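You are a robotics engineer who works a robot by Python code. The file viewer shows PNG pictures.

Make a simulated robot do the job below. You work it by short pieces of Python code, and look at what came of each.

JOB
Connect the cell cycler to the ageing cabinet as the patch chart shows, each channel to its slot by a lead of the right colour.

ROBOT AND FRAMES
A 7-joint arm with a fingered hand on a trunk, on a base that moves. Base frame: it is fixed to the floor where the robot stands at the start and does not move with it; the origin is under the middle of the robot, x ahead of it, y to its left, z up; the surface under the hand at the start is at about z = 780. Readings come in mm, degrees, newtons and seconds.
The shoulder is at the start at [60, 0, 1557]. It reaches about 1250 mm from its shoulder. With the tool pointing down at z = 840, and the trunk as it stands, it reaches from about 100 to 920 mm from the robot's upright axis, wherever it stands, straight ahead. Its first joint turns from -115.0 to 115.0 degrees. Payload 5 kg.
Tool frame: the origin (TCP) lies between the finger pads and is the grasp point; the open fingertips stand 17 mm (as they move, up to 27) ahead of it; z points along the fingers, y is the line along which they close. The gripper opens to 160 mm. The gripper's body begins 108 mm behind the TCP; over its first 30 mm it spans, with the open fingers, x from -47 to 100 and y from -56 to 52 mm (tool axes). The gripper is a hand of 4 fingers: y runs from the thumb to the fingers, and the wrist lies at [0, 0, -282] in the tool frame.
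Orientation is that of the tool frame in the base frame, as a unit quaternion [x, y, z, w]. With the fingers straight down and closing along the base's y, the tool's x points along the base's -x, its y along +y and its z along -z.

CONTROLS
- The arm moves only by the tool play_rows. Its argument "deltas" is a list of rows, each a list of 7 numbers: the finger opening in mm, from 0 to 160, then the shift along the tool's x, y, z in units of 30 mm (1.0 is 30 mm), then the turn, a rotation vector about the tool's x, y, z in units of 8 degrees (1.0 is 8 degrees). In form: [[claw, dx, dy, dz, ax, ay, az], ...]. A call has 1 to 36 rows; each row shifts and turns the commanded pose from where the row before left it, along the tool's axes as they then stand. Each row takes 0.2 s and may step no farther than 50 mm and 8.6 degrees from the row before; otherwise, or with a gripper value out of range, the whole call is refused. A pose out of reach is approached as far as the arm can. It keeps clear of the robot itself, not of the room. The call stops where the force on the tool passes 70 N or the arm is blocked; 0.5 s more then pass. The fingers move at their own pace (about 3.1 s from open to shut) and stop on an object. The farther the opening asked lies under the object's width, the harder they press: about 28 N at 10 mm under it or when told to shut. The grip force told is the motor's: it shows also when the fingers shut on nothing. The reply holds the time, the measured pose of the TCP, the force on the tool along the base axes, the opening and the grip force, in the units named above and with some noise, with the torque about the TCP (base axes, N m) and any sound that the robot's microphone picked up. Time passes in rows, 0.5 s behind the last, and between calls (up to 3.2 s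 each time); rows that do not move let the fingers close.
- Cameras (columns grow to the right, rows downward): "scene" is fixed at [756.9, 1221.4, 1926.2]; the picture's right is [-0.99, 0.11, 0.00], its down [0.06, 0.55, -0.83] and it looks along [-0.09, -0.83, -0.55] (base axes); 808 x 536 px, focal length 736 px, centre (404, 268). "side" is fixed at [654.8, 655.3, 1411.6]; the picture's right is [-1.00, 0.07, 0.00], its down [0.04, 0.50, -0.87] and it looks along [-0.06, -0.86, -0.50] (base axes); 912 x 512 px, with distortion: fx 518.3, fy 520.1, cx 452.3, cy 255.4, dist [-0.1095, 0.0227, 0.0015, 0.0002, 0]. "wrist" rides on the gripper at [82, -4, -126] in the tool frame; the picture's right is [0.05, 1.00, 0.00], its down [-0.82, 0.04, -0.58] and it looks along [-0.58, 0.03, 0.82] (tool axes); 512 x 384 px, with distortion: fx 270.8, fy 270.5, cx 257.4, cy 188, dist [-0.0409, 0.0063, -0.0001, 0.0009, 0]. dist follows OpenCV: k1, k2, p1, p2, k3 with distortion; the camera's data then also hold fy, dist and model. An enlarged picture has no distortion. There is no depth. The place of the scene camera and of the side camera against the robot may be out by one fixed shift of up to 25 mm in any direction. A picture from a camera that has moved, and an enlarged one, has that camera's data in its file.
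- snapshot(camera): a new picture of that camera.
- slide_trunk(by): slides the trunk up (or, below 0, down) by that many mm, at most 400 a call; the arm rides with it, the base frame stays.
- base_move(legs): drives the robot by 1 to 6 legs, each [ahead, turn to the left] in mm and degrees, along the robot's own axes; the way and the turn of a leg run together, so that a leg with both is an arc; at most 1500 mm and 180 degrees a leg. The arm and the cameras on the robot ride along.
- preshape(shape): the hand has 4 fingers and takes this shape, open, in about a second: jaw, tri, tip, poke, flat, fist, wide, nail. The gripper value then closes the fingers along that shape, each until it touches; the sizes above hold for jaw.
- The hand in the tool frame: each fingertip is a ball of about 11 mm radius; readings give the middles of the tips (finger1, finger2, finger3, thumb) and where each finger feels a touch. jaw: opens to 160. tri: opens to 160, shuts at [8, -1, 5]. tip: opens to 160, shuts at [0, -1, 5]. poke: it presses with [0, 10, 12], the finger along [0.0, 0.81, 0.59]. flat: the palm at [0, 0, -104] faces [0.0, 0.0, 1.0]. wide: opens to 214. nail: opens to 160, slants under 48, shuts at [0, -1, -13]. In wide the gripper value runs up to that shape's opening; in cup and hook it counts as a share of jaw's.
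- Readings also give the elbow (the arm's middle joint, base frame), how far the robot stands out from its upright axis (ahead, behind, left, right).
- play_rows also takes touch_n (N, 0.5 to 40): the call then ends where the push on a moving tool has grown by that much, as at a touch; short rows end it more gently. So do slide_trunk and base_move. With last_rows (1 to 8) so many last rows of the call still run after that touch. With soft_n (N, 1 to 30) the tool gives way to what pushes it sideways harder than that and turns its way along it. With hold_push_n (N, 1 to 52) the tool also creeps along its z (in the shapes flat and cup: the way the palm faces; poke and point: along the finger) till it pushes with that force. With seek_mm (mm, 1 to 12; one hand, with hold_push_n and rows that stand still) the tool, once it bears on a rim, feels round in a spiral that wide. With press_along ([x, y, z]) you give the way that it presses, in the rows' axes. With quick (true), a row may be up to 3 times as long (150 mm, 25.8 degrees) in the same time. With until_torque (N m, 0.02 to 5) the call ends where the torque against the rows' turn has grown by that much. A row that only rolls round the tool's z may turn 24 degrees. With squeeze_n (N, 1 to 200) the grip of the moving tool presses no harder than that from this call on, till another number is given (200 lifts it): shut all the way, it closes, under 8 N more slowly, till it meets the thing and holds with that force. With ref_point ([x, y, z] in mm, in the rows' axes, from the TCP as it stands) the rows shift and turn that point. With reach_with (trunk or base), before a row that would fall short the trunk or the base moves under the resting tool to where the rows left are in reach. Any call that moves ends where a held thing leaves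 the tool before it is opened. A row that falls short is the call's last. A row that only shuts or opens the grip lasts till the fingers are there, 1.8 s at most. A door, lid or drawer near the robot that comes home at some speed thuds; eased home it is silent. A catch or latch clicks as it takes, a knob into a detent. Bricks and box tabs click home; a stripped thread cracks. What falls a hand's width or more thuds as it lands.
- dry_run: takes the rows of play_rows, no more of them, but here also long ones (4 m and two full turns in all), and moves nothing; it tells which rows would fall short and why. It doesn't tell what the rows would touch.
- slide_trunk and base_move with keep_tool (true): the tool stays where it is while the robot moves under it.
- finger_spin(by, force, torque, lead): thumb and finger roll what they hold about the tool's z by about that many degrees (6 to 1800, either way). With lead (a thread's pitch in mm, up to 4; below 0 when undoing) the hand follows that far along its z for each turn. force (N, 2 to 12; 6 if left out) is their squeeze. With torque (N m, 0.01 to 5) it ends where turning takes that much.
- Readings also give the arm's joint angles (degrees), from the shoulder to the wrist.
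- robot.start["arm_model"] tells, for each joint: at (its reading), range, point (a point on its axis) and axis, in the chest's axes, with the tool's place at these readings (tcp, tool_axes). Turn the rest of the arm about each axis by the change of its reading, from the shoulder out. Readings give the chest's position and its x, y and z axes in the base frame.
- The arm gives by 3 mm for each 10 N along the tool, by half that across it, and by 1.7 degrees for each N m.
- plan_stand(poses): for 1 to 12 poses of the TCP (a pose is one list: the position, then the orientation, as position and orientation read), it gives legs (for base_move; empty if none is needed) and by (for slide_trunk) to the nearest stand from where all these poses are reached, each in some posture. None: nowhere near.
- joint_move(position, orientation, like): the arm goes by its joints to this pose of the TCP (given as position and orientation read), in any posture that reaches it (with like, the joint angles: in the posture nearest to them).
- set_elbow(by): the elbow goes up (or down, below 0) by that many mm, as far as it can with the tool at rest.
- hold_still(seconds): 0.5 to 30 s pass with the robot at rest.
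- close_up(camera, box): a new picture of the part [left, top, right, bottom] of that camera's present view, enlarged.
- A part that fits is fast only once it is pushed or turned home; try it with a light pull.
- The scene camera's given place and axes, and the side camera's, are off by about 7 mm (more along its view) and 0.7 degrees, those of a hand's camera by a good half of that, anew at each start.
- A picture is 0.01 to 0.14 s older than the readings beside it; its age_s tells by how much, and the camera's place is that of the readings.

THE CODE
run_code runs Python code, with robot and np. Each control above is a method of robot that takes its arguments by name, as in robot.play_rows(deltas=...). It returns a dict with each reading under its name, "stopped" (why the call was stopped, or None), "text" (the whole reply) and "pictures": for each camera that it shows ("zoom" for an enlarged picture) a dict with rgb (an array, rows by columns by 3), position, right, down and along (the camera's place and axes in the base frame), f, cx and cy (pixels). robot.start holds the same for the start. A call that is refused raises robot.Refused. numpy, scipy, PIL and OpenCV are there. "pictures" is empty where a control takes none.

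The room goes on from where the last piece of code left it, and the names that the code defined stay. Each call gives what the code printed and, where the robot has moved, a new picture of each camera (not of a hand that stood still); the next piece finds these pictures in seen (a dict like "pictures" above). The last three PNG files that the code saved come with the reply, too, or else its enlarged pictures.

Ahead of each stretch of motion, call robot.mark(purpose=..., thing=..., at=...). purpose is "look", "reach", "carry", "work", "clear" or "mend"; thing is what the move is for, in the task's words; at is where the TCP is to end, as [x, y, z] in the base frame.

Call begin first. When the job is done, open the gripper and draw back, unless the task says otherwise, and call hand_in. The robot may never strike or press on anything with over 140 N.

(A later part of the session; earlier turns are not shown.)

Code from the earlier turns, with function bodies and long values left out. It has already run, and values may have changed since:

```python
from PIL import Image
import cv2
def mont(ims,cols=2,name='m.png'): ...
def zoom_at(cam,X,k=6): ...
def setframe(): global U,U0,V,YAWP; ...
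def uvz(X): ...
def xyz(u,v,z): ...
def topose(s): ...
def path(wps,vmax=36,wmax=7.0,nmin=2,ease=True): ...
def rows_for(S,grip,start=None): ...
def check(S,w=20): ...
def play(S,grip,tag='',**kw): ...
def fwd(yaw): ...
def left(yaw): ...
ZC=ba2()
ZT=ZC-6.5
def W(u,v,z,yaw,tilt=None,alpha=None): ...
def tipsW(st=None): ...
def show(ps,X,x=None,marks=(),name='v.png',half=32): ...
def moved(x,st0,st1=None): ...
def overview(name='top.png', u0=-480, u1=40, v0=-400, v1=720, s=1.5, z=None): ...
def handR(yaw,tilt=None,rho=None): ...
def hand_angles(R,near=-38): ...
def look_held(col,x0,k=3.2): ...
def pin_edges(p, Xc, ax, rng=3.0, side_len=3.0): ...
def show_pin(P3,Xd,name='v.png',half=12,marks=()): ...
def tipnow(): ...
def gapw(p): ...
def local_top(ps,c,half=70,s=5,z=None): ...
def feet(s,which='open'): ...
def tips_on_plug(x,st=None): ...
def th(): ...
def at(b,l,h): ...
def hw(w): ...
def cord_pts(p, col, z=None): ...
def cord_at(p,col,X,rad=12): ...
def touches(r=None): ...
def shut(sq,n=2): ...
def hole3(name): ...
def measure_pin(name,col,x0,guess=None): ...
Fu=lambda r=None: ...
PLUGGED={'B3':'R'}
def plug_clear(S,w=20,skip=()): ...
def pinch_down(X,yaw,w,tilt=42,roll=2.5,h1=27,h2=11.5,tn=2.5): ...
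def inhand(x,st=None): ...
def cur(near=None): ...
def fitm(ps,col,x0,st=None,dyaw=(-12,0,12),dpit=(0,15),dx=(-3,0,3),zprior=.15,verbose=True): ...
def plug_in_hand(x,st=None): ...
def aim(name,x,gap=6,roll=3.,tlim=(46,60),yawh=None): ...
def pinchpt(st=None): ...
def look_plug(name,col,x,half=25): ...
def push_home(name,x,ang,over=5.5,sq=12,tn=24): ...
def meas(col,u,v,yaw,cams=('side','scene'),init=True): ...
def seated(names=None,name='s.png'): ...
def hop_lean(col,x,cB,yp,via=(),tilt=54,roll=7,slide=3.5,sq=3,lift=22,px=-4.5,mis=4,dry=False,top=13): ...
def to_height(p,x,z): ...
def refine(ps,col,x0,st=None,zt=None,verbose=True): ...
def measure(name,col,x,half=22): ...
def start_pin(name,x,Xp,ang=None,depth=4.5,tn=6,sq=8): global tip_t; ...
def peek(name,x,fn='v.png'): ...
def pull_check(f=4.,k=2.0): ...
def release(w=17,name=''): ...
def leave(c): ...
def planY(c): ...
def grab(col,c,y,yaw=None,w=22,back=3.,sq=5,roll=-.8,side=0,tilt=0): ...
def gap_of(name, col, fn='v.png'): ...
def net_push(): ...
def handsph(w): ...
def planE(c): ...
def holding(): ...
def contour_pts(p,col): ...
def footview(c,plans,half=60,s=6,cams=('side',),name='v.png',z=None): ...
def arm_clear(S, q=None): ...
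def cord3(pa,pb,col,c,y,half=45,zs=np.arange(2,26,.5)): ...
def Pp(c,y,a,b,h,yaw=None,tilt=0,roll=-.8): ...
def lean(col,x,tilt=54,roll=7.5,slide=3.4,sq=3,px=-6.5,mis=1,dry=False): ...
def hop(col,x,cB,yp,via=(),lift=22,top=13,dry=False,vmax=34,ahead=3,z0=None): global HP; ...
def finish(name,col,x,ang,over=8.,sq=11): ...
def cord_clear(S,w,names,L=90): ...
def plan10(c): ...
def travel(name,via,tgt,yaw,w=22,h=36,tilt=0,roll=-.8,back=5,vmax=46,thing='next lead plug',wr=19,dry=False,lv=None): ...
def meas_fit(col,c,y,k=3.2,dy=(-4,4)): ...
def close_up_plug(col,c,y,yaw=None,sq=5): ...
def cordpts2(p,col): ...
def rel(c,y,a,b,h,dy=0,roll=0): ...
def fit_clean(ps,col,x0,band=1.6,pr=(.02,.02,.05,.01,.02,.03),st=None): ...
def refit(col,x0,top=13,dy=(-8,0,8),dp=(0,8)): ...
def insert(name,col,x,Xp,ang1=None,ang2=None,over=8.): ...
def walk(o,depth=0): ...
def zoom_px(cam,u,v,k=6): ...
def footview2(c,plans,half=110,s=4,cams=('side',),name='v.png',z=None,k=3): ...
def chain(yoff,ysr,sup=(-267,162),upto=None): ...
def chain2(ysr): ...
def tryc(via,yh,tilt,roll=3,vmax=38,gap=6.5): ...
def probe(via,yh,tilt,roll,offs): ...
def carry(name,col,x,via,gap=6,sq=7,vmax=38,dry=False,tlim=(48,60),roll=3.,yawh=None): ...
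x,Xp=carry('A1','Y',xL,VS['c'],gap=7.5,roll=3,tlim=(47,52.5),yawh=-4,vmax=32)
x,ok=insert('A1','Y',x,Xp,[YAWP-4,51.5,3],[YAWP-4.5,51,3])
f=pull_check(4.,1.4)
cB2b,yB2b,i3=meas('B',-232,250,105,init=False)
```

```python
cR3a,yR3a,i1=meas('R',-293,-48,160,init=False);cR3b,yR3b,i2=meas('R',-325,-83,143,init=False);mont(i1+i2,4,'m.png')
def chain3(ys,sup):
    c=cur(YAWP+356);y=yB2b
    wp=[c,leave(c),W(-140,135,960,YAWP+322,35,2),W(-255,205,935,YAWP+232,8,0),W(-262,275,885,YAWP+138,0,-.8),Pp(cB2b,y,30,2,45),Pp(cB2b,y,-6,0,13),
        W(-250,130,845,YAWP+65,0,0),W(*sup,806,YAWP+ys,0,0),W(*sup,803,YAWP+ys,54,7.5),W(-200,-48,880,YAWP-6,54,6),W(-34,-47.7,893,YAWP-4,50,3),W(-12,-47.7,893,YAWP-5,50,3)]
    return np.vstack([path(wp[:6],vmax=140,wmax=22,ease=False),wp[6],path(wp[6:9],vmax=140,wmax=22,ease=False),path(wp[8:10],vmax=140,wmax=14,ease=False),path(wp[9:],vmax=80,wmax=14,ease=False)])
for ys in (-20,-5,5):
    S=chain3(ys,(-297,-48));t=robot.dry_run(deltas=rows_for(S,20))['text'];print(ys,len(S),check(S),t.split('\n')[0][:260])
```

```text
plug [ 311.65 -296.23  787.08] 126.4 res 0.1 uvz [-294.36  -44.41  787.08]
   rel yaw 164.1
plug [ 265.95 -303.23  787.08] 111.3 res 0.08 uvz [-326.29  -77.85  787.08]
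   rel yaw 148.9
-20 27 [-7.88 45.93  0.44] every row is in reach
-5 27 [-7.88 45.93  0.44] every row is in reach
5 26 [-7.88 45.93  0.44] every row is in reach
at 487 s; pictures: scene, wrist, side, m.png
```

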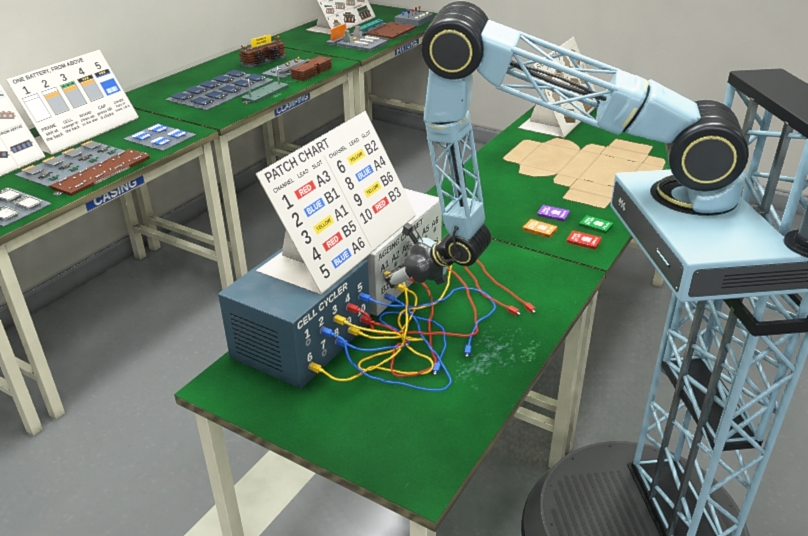

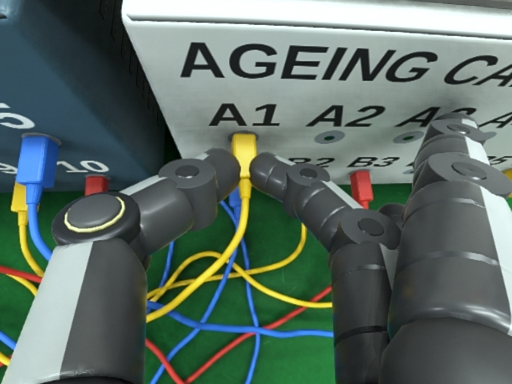

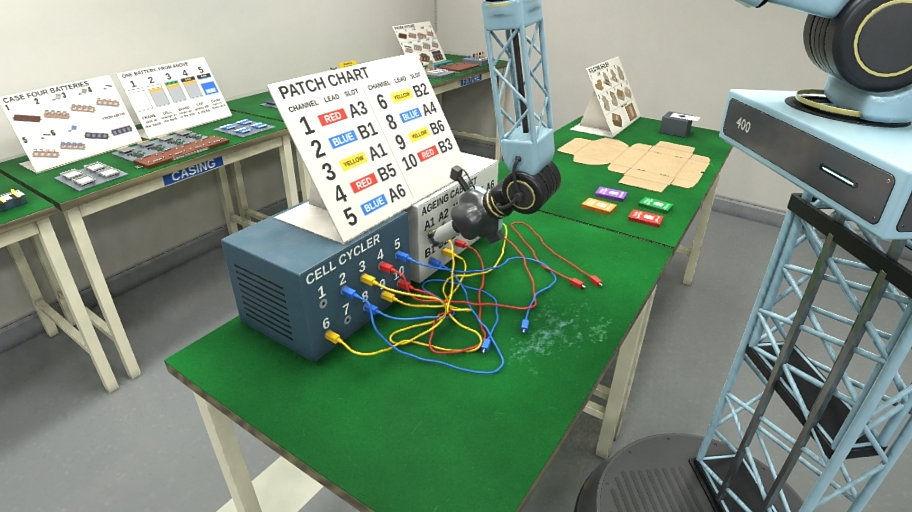

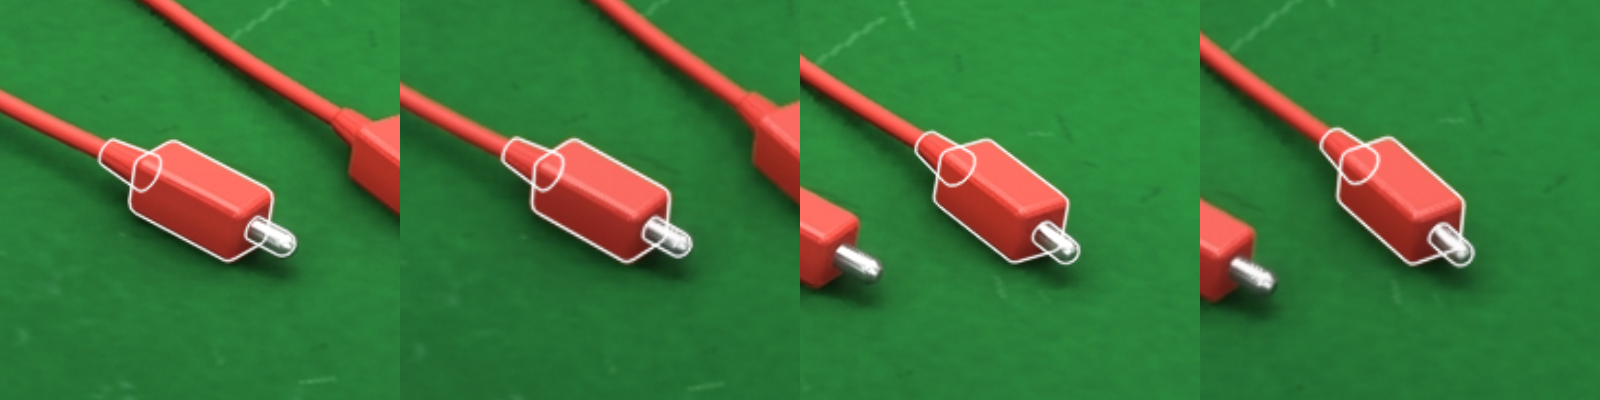

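```python
via=[W(-135,130,960,YAWP-36,36,2),W(-255,205,935,YAWP-128,8,0),W(-258,275,885,YAWP-226,0,-.8)]
tg=cB2b+left(yB2b)*2.5
S=travel('A1',via,tg,yB2b-360,w=12,back=-28,h=48,wr=18,dry=True)
print(cord_clear(S,19,['2','4','3','5']))
r=travel('A1',via,tg,yB2b-360,w=12,back=-28,h=48,wr=18,thing='blue lead plug for slot A4')
if r is not None:
    seated(['A1','3','6','8'])
    xx,p=meas_fit('B',cB2b,yB2b);show([zoom_at('wrist',cB2b,2),zoom_at('side',cB2b),zoom_at('scene',cB2b)],cB2b,xx,half=55);tips_on_plug(xx)
```

```text
36 [ 8.93 35.13 35.44] plugged [ 35.  59.  75.  89. 101. 111. 121. 131. 138. 142. 147. 150. 155. 160. 166. 172. 179. 186. 193. 200. 205. 210. 215. 201. 184. 167. 151. 135. 121. 108.  94.
  84.  81.  77.  73.]
every row is in reach
fingertips at the last pose, as now bent (base frame): [[654.0, -77.0, 830.0], [558.0, -72.0, 827.0], [626.0, -131.0, 827.0], [534.0, -62.0, 831.0]]
[ 57.  79.  90.  97. 102. 105. 106. 108. 111. 114. 118. 122. 127. 131. 135. 139. 144. 148. 152. 156. 159. 162. 165. 163. 150. 136. 122. 108.  94.  81.  68.
  57.  51.  50.  51.  51.]
36 [ 8.93 35.13 35.44] plugged [ 35.  59.  75.  89. 101. 111. 121. 131. 138. 142. 147. 150. 155. 160. 166. 172. 179. 186. 193. 200. 205. 210. 215. 201. 184. 167. 151. 135. 121. 108.  94.
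  84.  81.  77.  73.]
t 489.0 stopped: None | pinch [ 622.29 -340.84  890.74  -42.24   51.09    2.82] uvz [-21.08 109.87 890.74] | F [0.6, 0.8, 0.6] T [-0.01, -0.01, 0.0] | w 18.8 0.1 | q [18.9, 65.4, -5.6, 123.7, -162.8, 57.8, -83.9]
    fingertips: [[29.8, 120.8, -10.9], [0.5, 18.9, 6.1], [-30.0, 124.1, -14.1], [0.4, -22.3, 4.8]]
    joints allow a turn about the tool's z of: [310.0, -100.0]
t 496.7 stopped: None | pinch [548.02 -70.88 829.6   68.81  -0.08  -0.89] uvz [-244.69  278.37  829.6 ] | F [-0.6, 0.2, 0.3] T [0.02, -0.01, 0.03] | w 12.3 0.0 | q [7.9, 59.8, -0.5, 119.9, 23.2, 1.3, -10.2]
    fingertips: [[30.0, 125.1, -15.1], [0.8, 16.7, 5.9], [-30.1, 125.2, -15.0], [0.9, -18.3, 4.4]]
    joints allow a turn about the tool's z of: [320.0, -260.0]
fit6 [-12.58 108.44 890.16] above flat 103.1 yaw,pitch,roll [0.2  1.24 4.94] [304, 264] 0.065
    A1 centre - hole [-12.6  -0.1  -0.3]
fit6 [-13.24 324.13 889.97] above flat 102.9 yaw,pitch,roll [-0.6   2.19  2.12] [353, 292] 0.049
    3 centre - hole [-13.2   0.2  -0.5]
fit6 [-13.68 428.84 822.69] above flat 35.6 yaw,pitch,roll [-1.67  0.77  0.57] [365, 301] 0.077
    6 centre - hole [-13.6   0.8   0.2]
fit6 [-13.94 324.46 823.35] above flat 36.3 yaw,pitch,roll [ 0.66 -0.3   2.27] [302, 226] 0.129
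    8 centre - hole [-13.9   0.5   0.9]
refined [-234.7   254.32  787.08] above flat 0.0 yaw,pitch,roll [106.1   2.   -0.3] pin score 0.95
finger, thumb in plug frame [ 28.19 -13.98  40.53] [28.19 20.98 42.76] mid [28.19  3.5  41.65]
at 497 s; pictures: scene, wrist, side, s.png, v.png
```

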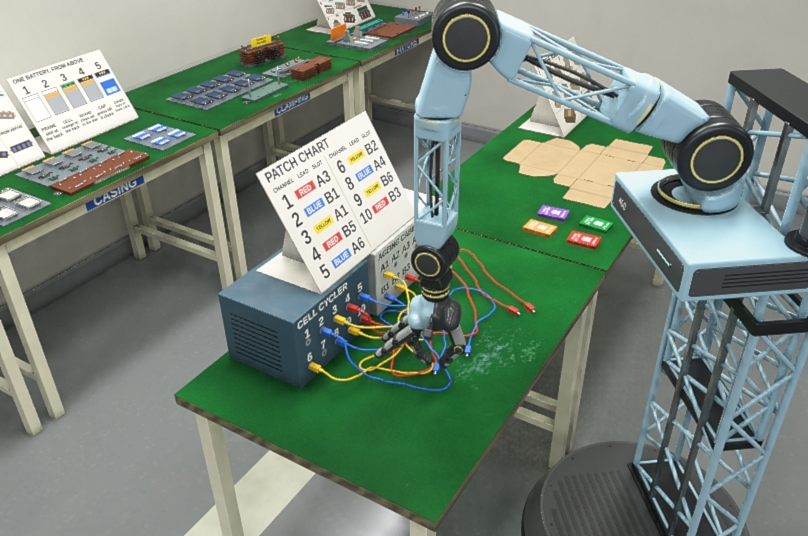

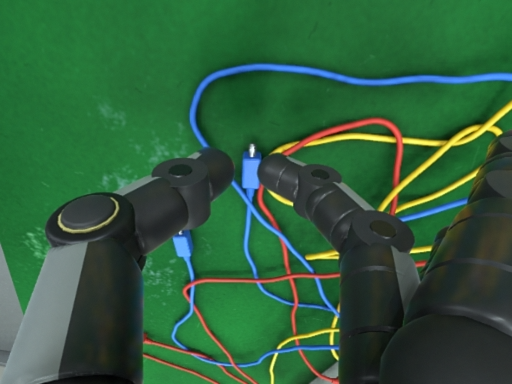

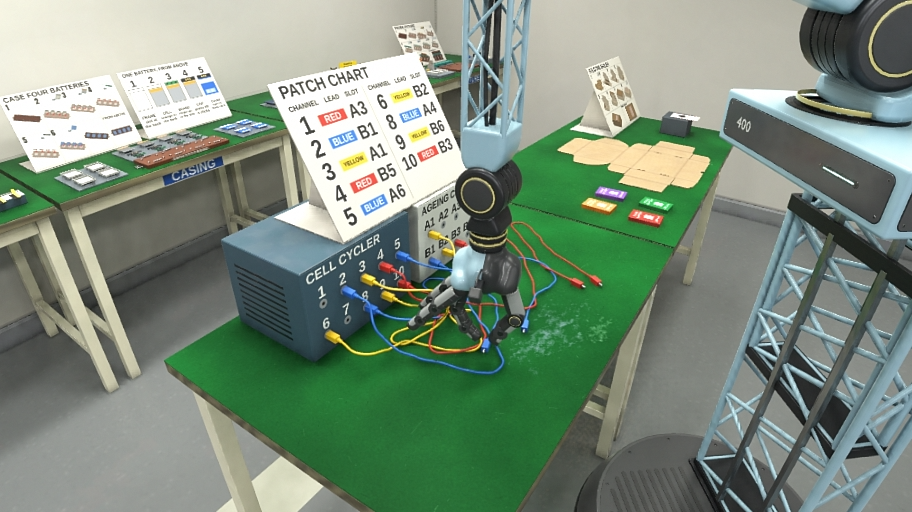

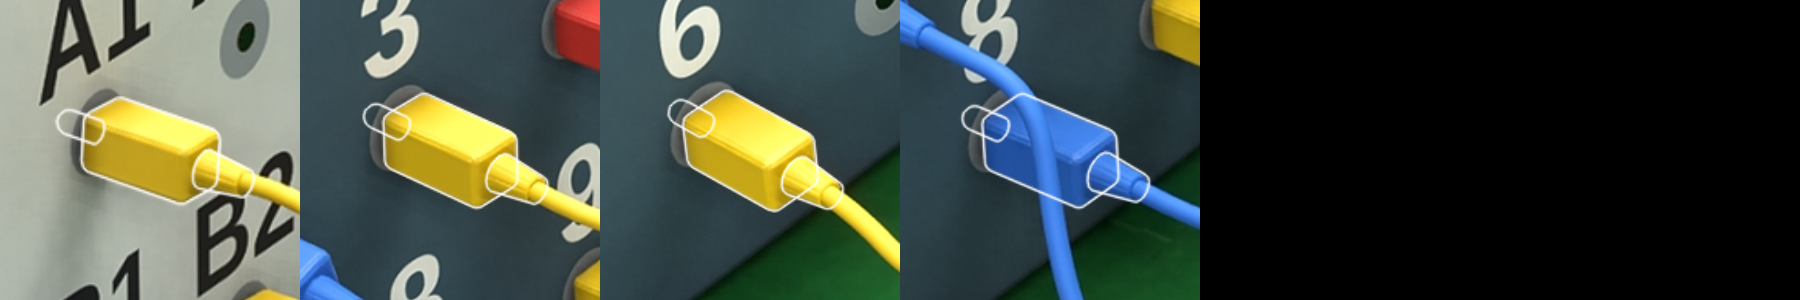

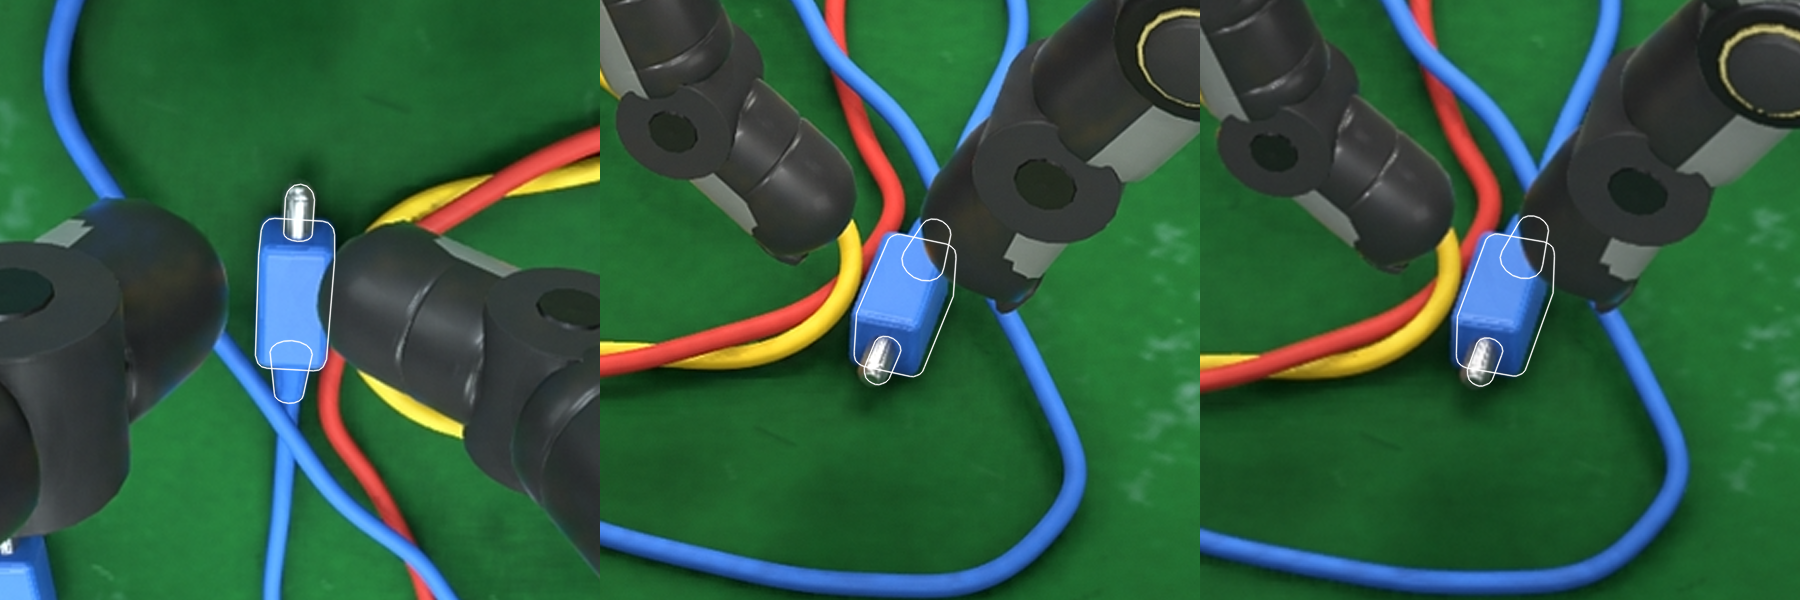

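```python
c,y=np.r_[xx[:2],ZC],xx[3]
robot.mark(purpose='reach',thing='blue lead plug for slot A4',at=topose(Pp(c,y,-6,0,13))[0].tolist())
pts=[(30,2.5,36,12),(31,2.5,25,12),(31,2,18,12),(28,1,15.3,18),(22,0,14.8,18),(14,-.8,14.8,18),(7,-.8,14.8,18),(0,-.8,14.8,18),(-5.8,-.8,14.8,18)]
S=np.array([Pp(c,y,a,b,h) for a,b,h,w in pts])
r=play(S,np.array([p[3] for p in pts]),'slide',touch_n=3.5);th()
xx,p=meas_fit('B',c,y);show([zoom_at('wrist',c,2.6),zoom_at('side',c),zoom_at('scene',c)],c,xx,half=45);tips_on_plug(xx)
```

```text
t 499.8 stopped: None | pinch [ 541.92 -102.88  795.7    68.65   -0.09   -0.89] uvz [-229.99  249.3   795.7 ] | F [1.2, 0.9, 0.6] T [-0.03, -0.02, 0.13] | w 17.1 0.0 | q [12.5, 64.0, 0.5, 117.9, 20.9, -1.1, -11.8]
    fingertips: [[30.0, 125.1, -15.1], [0.4, 20.2, 5.5], [-30.1, 125.2, -15.0], [-0.2, -21.5, 3.7]]
    joints allow a turn about the tool's z of: [260.0, -280.0]
   tip heights [33.43 14.51 33.42 16.95]
refined [-232.79  253.37  787.08] above flat 0.0 yaw,pitch,roll [101.   -1.8   0.4] pin score 1.0
finger, thumb in plug frame [ -2.51 -22.     8.07] [-7.03 19.45 10.12] mid [-4.77 -1.27  9.09]
at 500 s; pictures: scene, wrist, side, v.png
```

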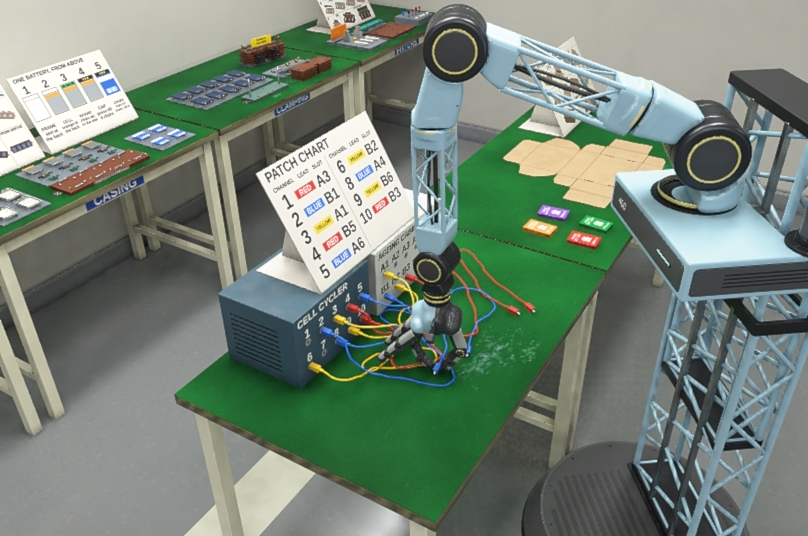

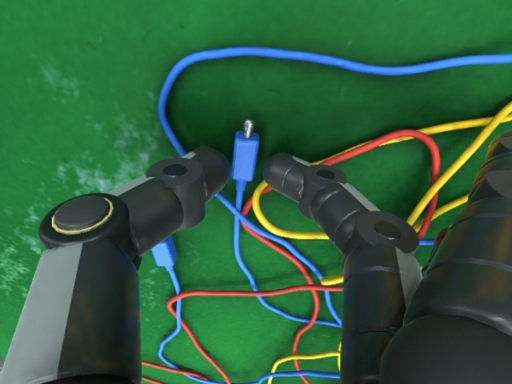

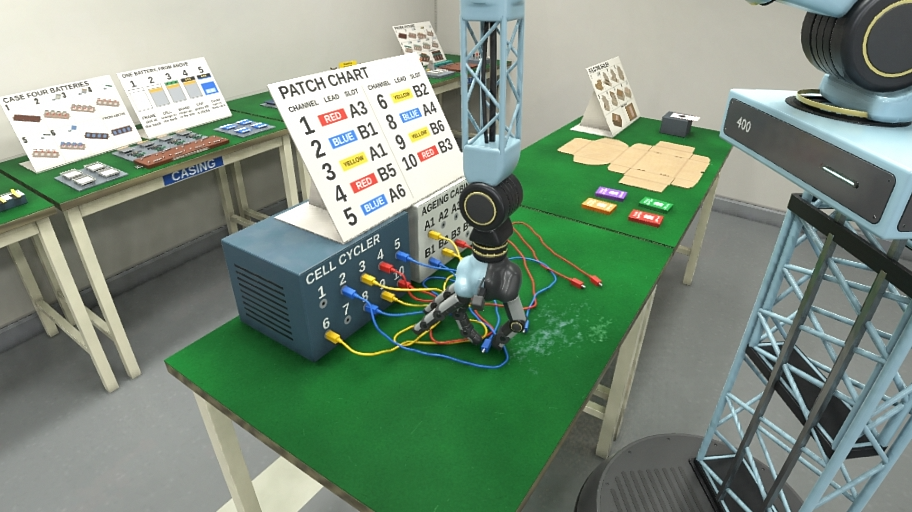

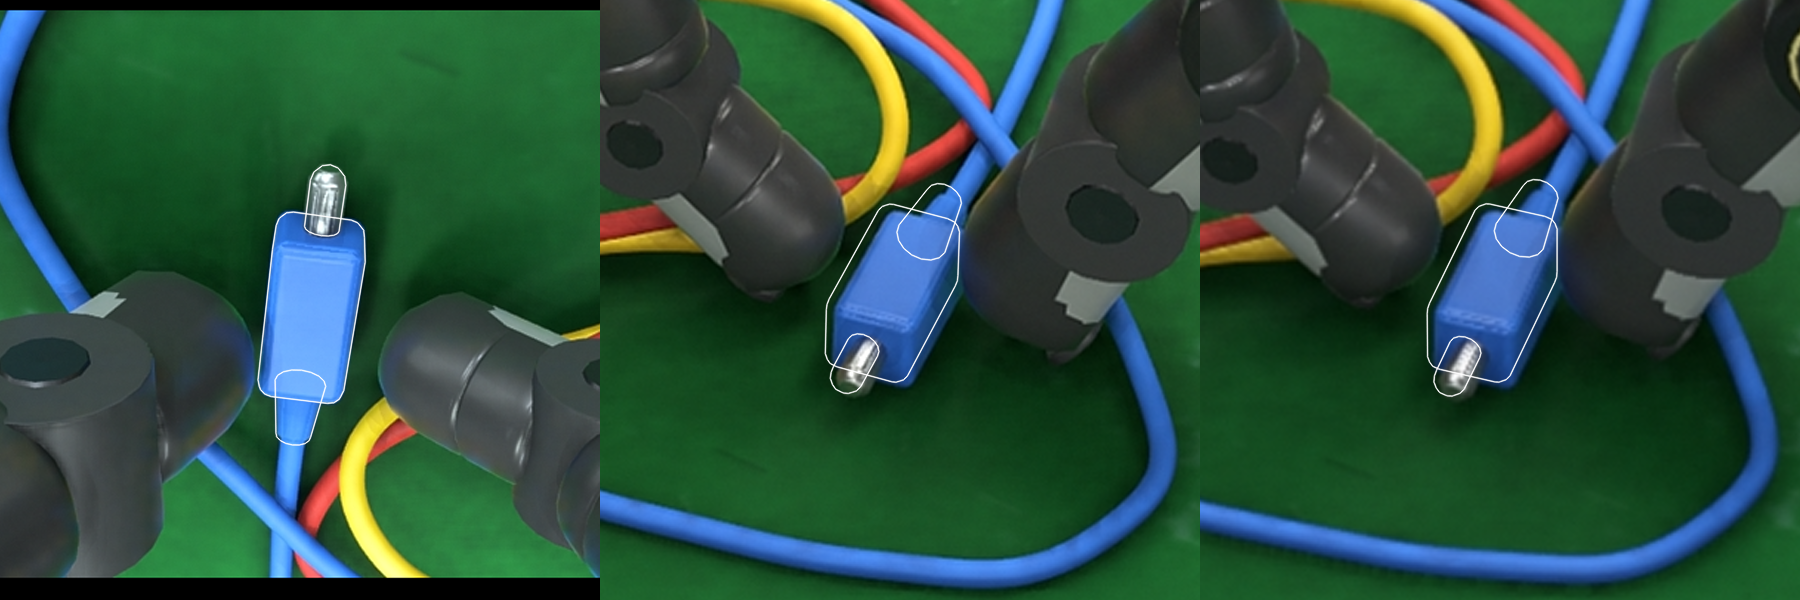

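```python
c,y=np.r_[xx[:2],ZC],xx[3]
S=np.array([Pp(c,y,-5.6,0,14,y+2.5),Pp(c,y,-5.8,0,12,y+2),Pp(c,y,-5.8,0,9.5,y+2)])
r=play(S,17,'touch',touch_n=2.5);th()
xA=close_up_plug('B',c,y,y+2)
mont([zoom_at('side',xyz(-130,290,ZC+15),4.5)['rgb'],zoom_at('scene',xyz(-130,290,ZC+15),5)['rgb']],2,'m.png')
```

```text
t 500.9 stopped: stopped in row 3: the force on the tool changed by as much as was asked; the commanded pose now lies on the row's line, as far along as the tool got | pinch [ 537.43 -103.09  792.8    65.66   -0.23   -0.7 ] uvz [-233.41  246.39  792.8 ] | F [1.0, 0.9, 0.5] T [-0.04, -0.05, 0.07] | w 16.6 0.2 | q [12.7, 64.1, 0.6, 118.2, 22.2, -1.6, -10.4]
    fingertips: [[30.0, 125.1, -15.1], [-0.3, 19.1, 5.4], [-29.6, 124.0, -15.1], [-0.2, -21.5, 3.7]]
    joints allow a turn about the tool's z of: [260.0, -280.0]
   tip heights [30.88 11.79 31.13 13.98]
t 502.2 stopped: None | pinch [ 537.63 -103.09  793.     65.35   -0.23   -0.69] uvz [-233.25  246.51  793.  ] | F [1.4, 0.5, 1.3] T [-0.02, 0.01, 0.07] | w 7.2 4.8 | q [12.7, 64.0, 0.6, 118.2, 22.5, -1.6, -10.1]
    mean force: [0.61, 0.28, 1.25]
    fingertips: [[30.0, 112.6, -4.5], [-0.1, 14.7, 7.1], [-30.2, 115.0, -6.6], [0.1, -17.0, 3.9]]
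    touch: [-, [1.0, 7.4, 8.1], -, [-0.2, -6.0, 5.7]]
    joints allow a turn about the tool's z of: [260.0, -280.0]
   tip heights [20.63 10.34 22.95 13.93]
holding True
refined [-234.8   253.06  787.08] above flat 0.0 yaw,pitch,roll [100.    2.    1.1] pin score 1.0
finger, thumb in plug frame [ -5.93 -14.96   4.34] [-7.22 16.73  7.37] mid [-6.57  0.88  5.85]
mismatch -3.0
at 503 s; pictures: scene, wrist, side, v.png, m.png
```

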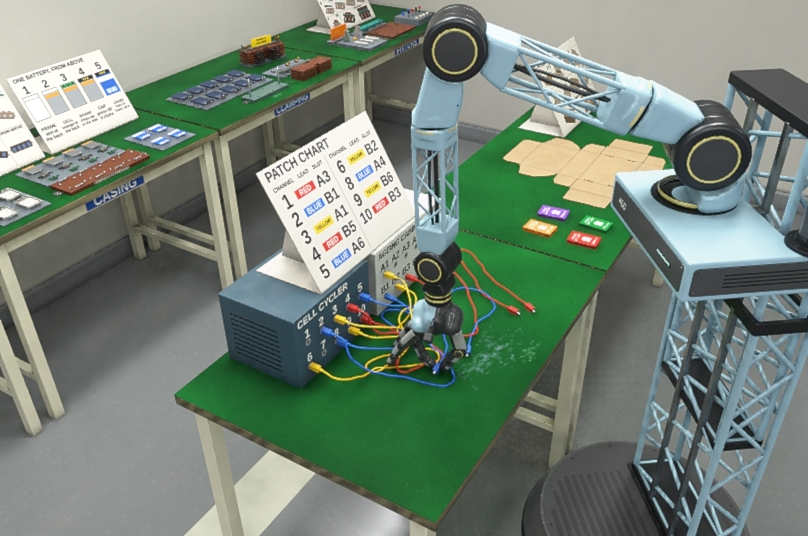

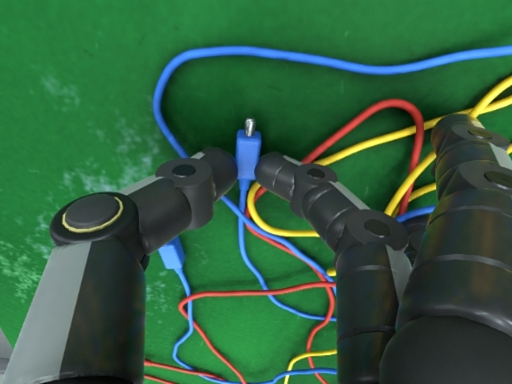

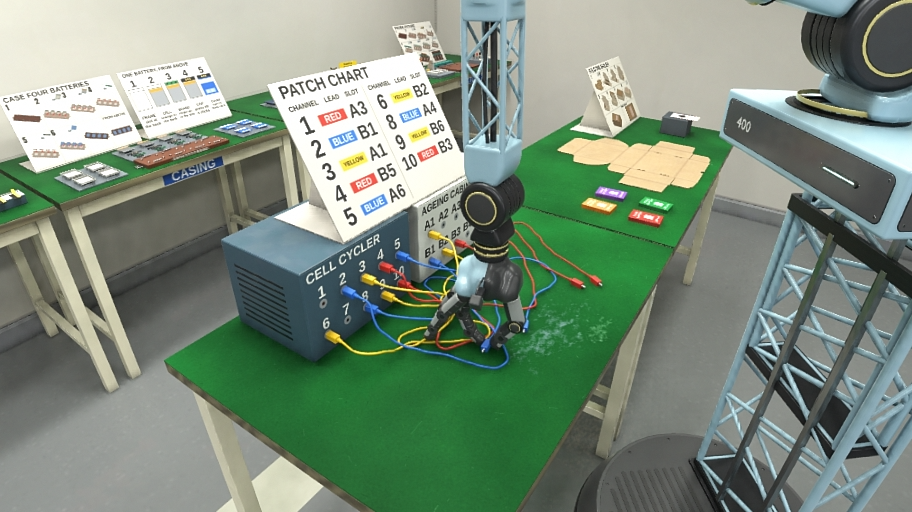

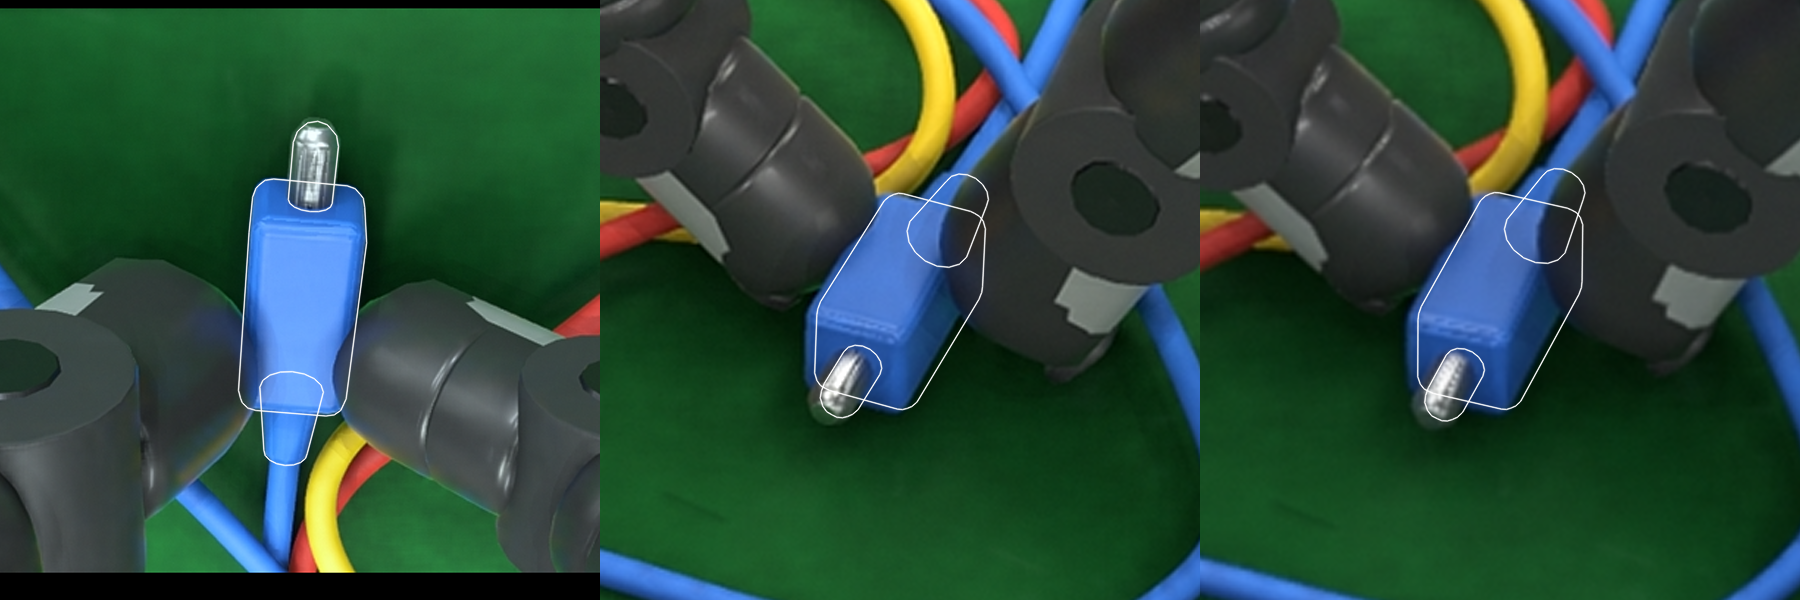

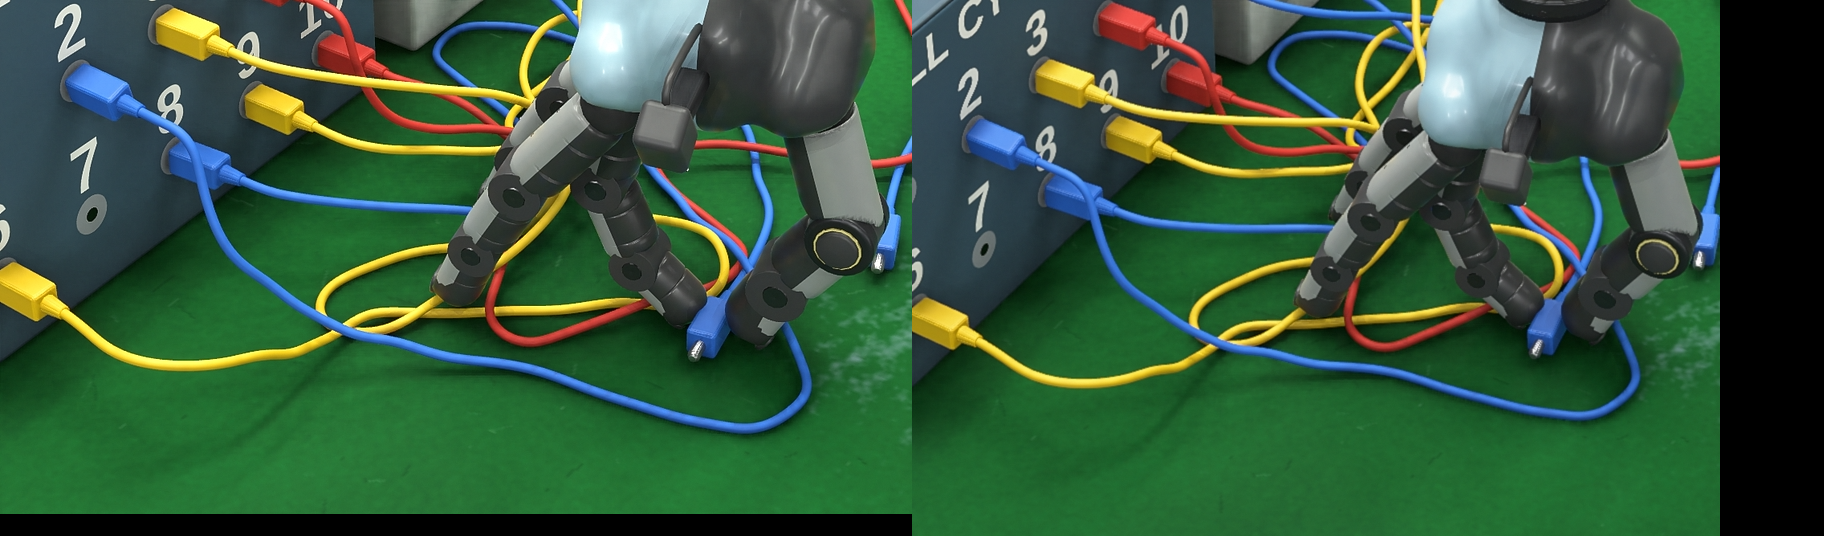

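```python
xA[4:]=0;xA[:3]+=left(xA[3])*.6
z=cur()[2];yp=YAWP-10
via=[W(-240,243,z+32,YAWP+101,0,2),W(-262,212,z+50,YAWP+86,0,3),W(-290,140,z+55,YAWP+52,0,2),W(-312,45,z+45,YAWP+14,0,0),W(-308,-20,z+30,YAWP-4,0,0)]
S=hop('B',xA,cR3a,yp,via=via,ahead=3.5,dry=True,vmax=28);print(cord_clear(S,10,['3','4','5','A1'],L=150))
x=hop('B',xA,cR3a,yp,via=via,ahead=3.5,vmax=28)
print(x,cur(yp))
```

```text
rows 19 clear [106.14 178.8    9.03] plugged 73.0
every row is in reach
fingertips at the last pose, as now bent (base frame): [[257.0, -388.0, 809.0], [298.0, -305.0, 804.0], [211.0, -349.0, 813.0], [320.0, -282.0, 807.0]]
[  3.   4.   6.  20.  22.  41.  48.  39.  49.  70.  96. 124. 151. 152. 160. 170. 165. 161. 162.]
rows 19 clear [106.14 178.8    9.03] plugged 73.0
t 505.4 stopped: stopped in row 11: the held thing left the tool; the commanded pose is now the measured one | pinch [ 425.53 -155.06  849.5    13.56   -0.1     1.83] uvz [-290.33  136.92  849.5 ] | F [0.4, 0.9, 0.0] T [-0.02, 0.02, 0.04] | w 0.0 0.0 | q [32.6, 58.3, 10.1, 134.5, 36.8, -16.7, 13.4]
    fingertips: [[30.3, 124.3, -14.2], [-0.2, 8.8, 7.4], [-30.2, 122.4, -12.9], [0.4, -12.3, 3.5]]
    joints allow a turn about the tool's z of: [220.0, -330.0]
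    heard: pop, pop
   tip heights [92.24 67.   90.98 70.23]
NOT HOLDING / STOPPED
None [ 425.53 -155.06  849.5    13.56   -0.1     1.83]
at 505 s; pictures: scene, wrist, side
```

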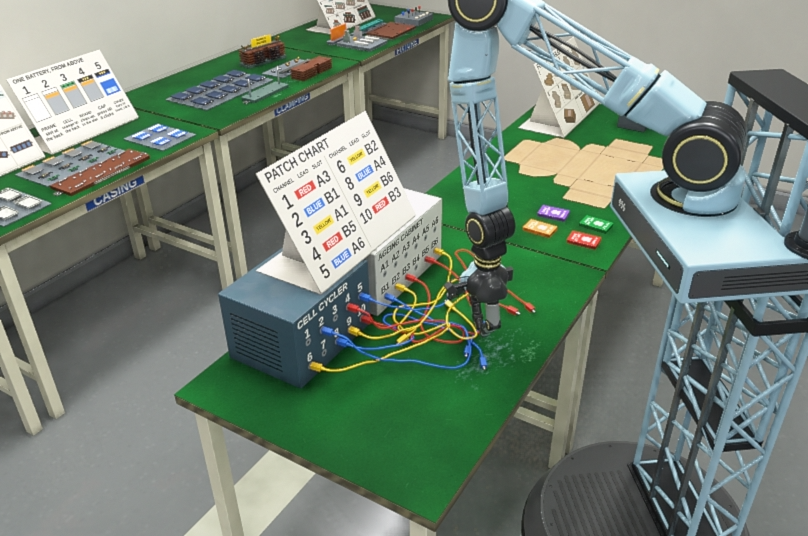

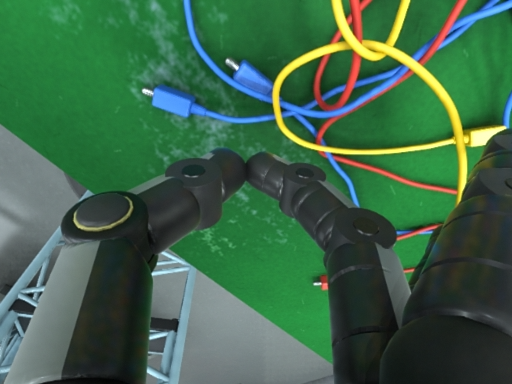

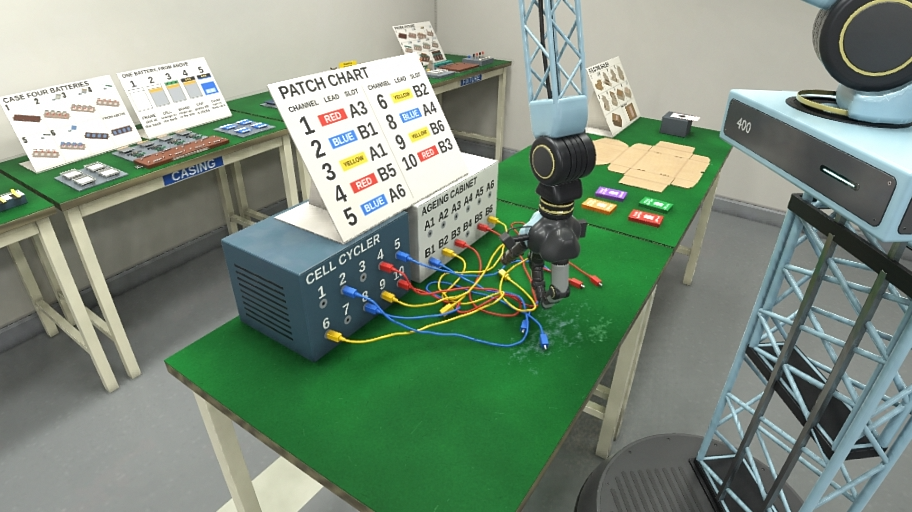

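```python
del PLUGGED['3'],PLUGGED['A1']
print(tipsW(),[uvz(t).round() for t in tipsW()])
X0=xyz(-190,110,ZT+50)
mont([zoom_at('side',X0,5)['rgb'],zoom_at('scene',X0,5)['rgb'],zoom_at('side',xyz(-110,260,ZT+30),4)['rgb'],zoom_at('side',xyz(-30,20,ZT+50),5)['rgb']],2,'m.png')
seated(name='s.png')
p=robot.snapshot(camera='wrist')['pictures']['wrist'];Image.fromarray(cv2.resize(p['rgb'],None,fx=2.5,fy=2.5,interpolation=cv2.INTER_CUBIC)).save('v.png')
```

```text
[[ 483.99 -268.13  872.82]
 [ 427.41 -163.73  847.59]
 [ 424.74 -280.5   871.56]
 [ 423.03 -142.97  850.81]] [array([-175.,   83.,  873.]), array([-284.,  131.,  848.]), array([-214.,   37.,  872.]), array([-300.,  145.,  851.])]
fit6 [-13.01   4.73 822.6 ] above flat 35.5 yaw,pitch,roll [ 0.39  1.19 -0.54] [280, 256] 0.081
    B3 centre - hole [-13.    0.3   0.2]
fit6 [-13.16 219.24 822.31] above flat 35.2 yaw,pitch,roll [2.58 2.08 2.75] [290, 237] 0.067
    10 centre - hole [-13.1  -0.6  -0.2]
fit6 [-12.82  56.74 822.44] above flat 35.4 yaw,pitch,roll [0.36 1.34 3.15] [288, 257] 0.047
    B2 centre - hole [-12.8   0.3   0.1]
fit6 [-13.9  425.84 822.63] above flat 35.5 yaw,pitch,roll [7.98 0.82 0.4 ] [372, 301] 0.088
    6 centre - hole [-13.9  -2.2   0.1]
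fit6 [ -12.79 -151.7   822.03] above flat 35.0 yaw,pitch,roll [-1.28  1.25  2.36] [255, 238] 0.071
    B6 centre - hole [-12.8   0.2  -0.4]
fit6 [-13.34 272.12 822.11] above flat 35.0 yaw,pitch,roll [ 0.82  3.13 -2.35] [337, 288] 0.075
    9 centre - hole [-13.3   0.2  -0.4]
fit6 [-13.72 323.23 822.84] above flat 35.8 yaw,pitch,roll [ 3.22 -0.07  1.68] [259, 226] 0.09
    8 centre - hole [-13.7  -0.7   0.4]
fit6 [-13.17 108.42 821.41] above flat 34.3 yaw,pitch,roll [ -2.84   1.27 -19.94] [305, 266] 0.085
    B1 centre - hole [-13.2  -0.2  -1. ]
fit6 [-13.03 -99.45 822.57] above flat 35.5 yaw,pitch,roll [1.32 1.94 0.53] [266, 250] 0.056
    B5 centre - hole [-13.    0.3   0.2]
fit6 [-12.87 270.88 890.43] above flat 103.3 yaw,pitch,roll [ 4.09  1.09 -0.9 ] [339, 284] 0.099
    4 centre - hole [-12.8  -1.   -0. ]
fit6 [-13.73 374.7  890.68] above flat 103.6 yaw,pitch,roll [  4.78   0.62 -12.17] [372, 301] 0.12
    2 centre - hole [-13.7  -1.3   0.2]
fit6 [-12.91 219.5  890.26] above flat 103.2 yaw,pitch,roll [1.03 1.51 0.44] [327, 286] 0.129
    5 centre - hole [-12.9  -0.4  -0.2]
at 525 s; pictures: m.png, s.png, v.png
```

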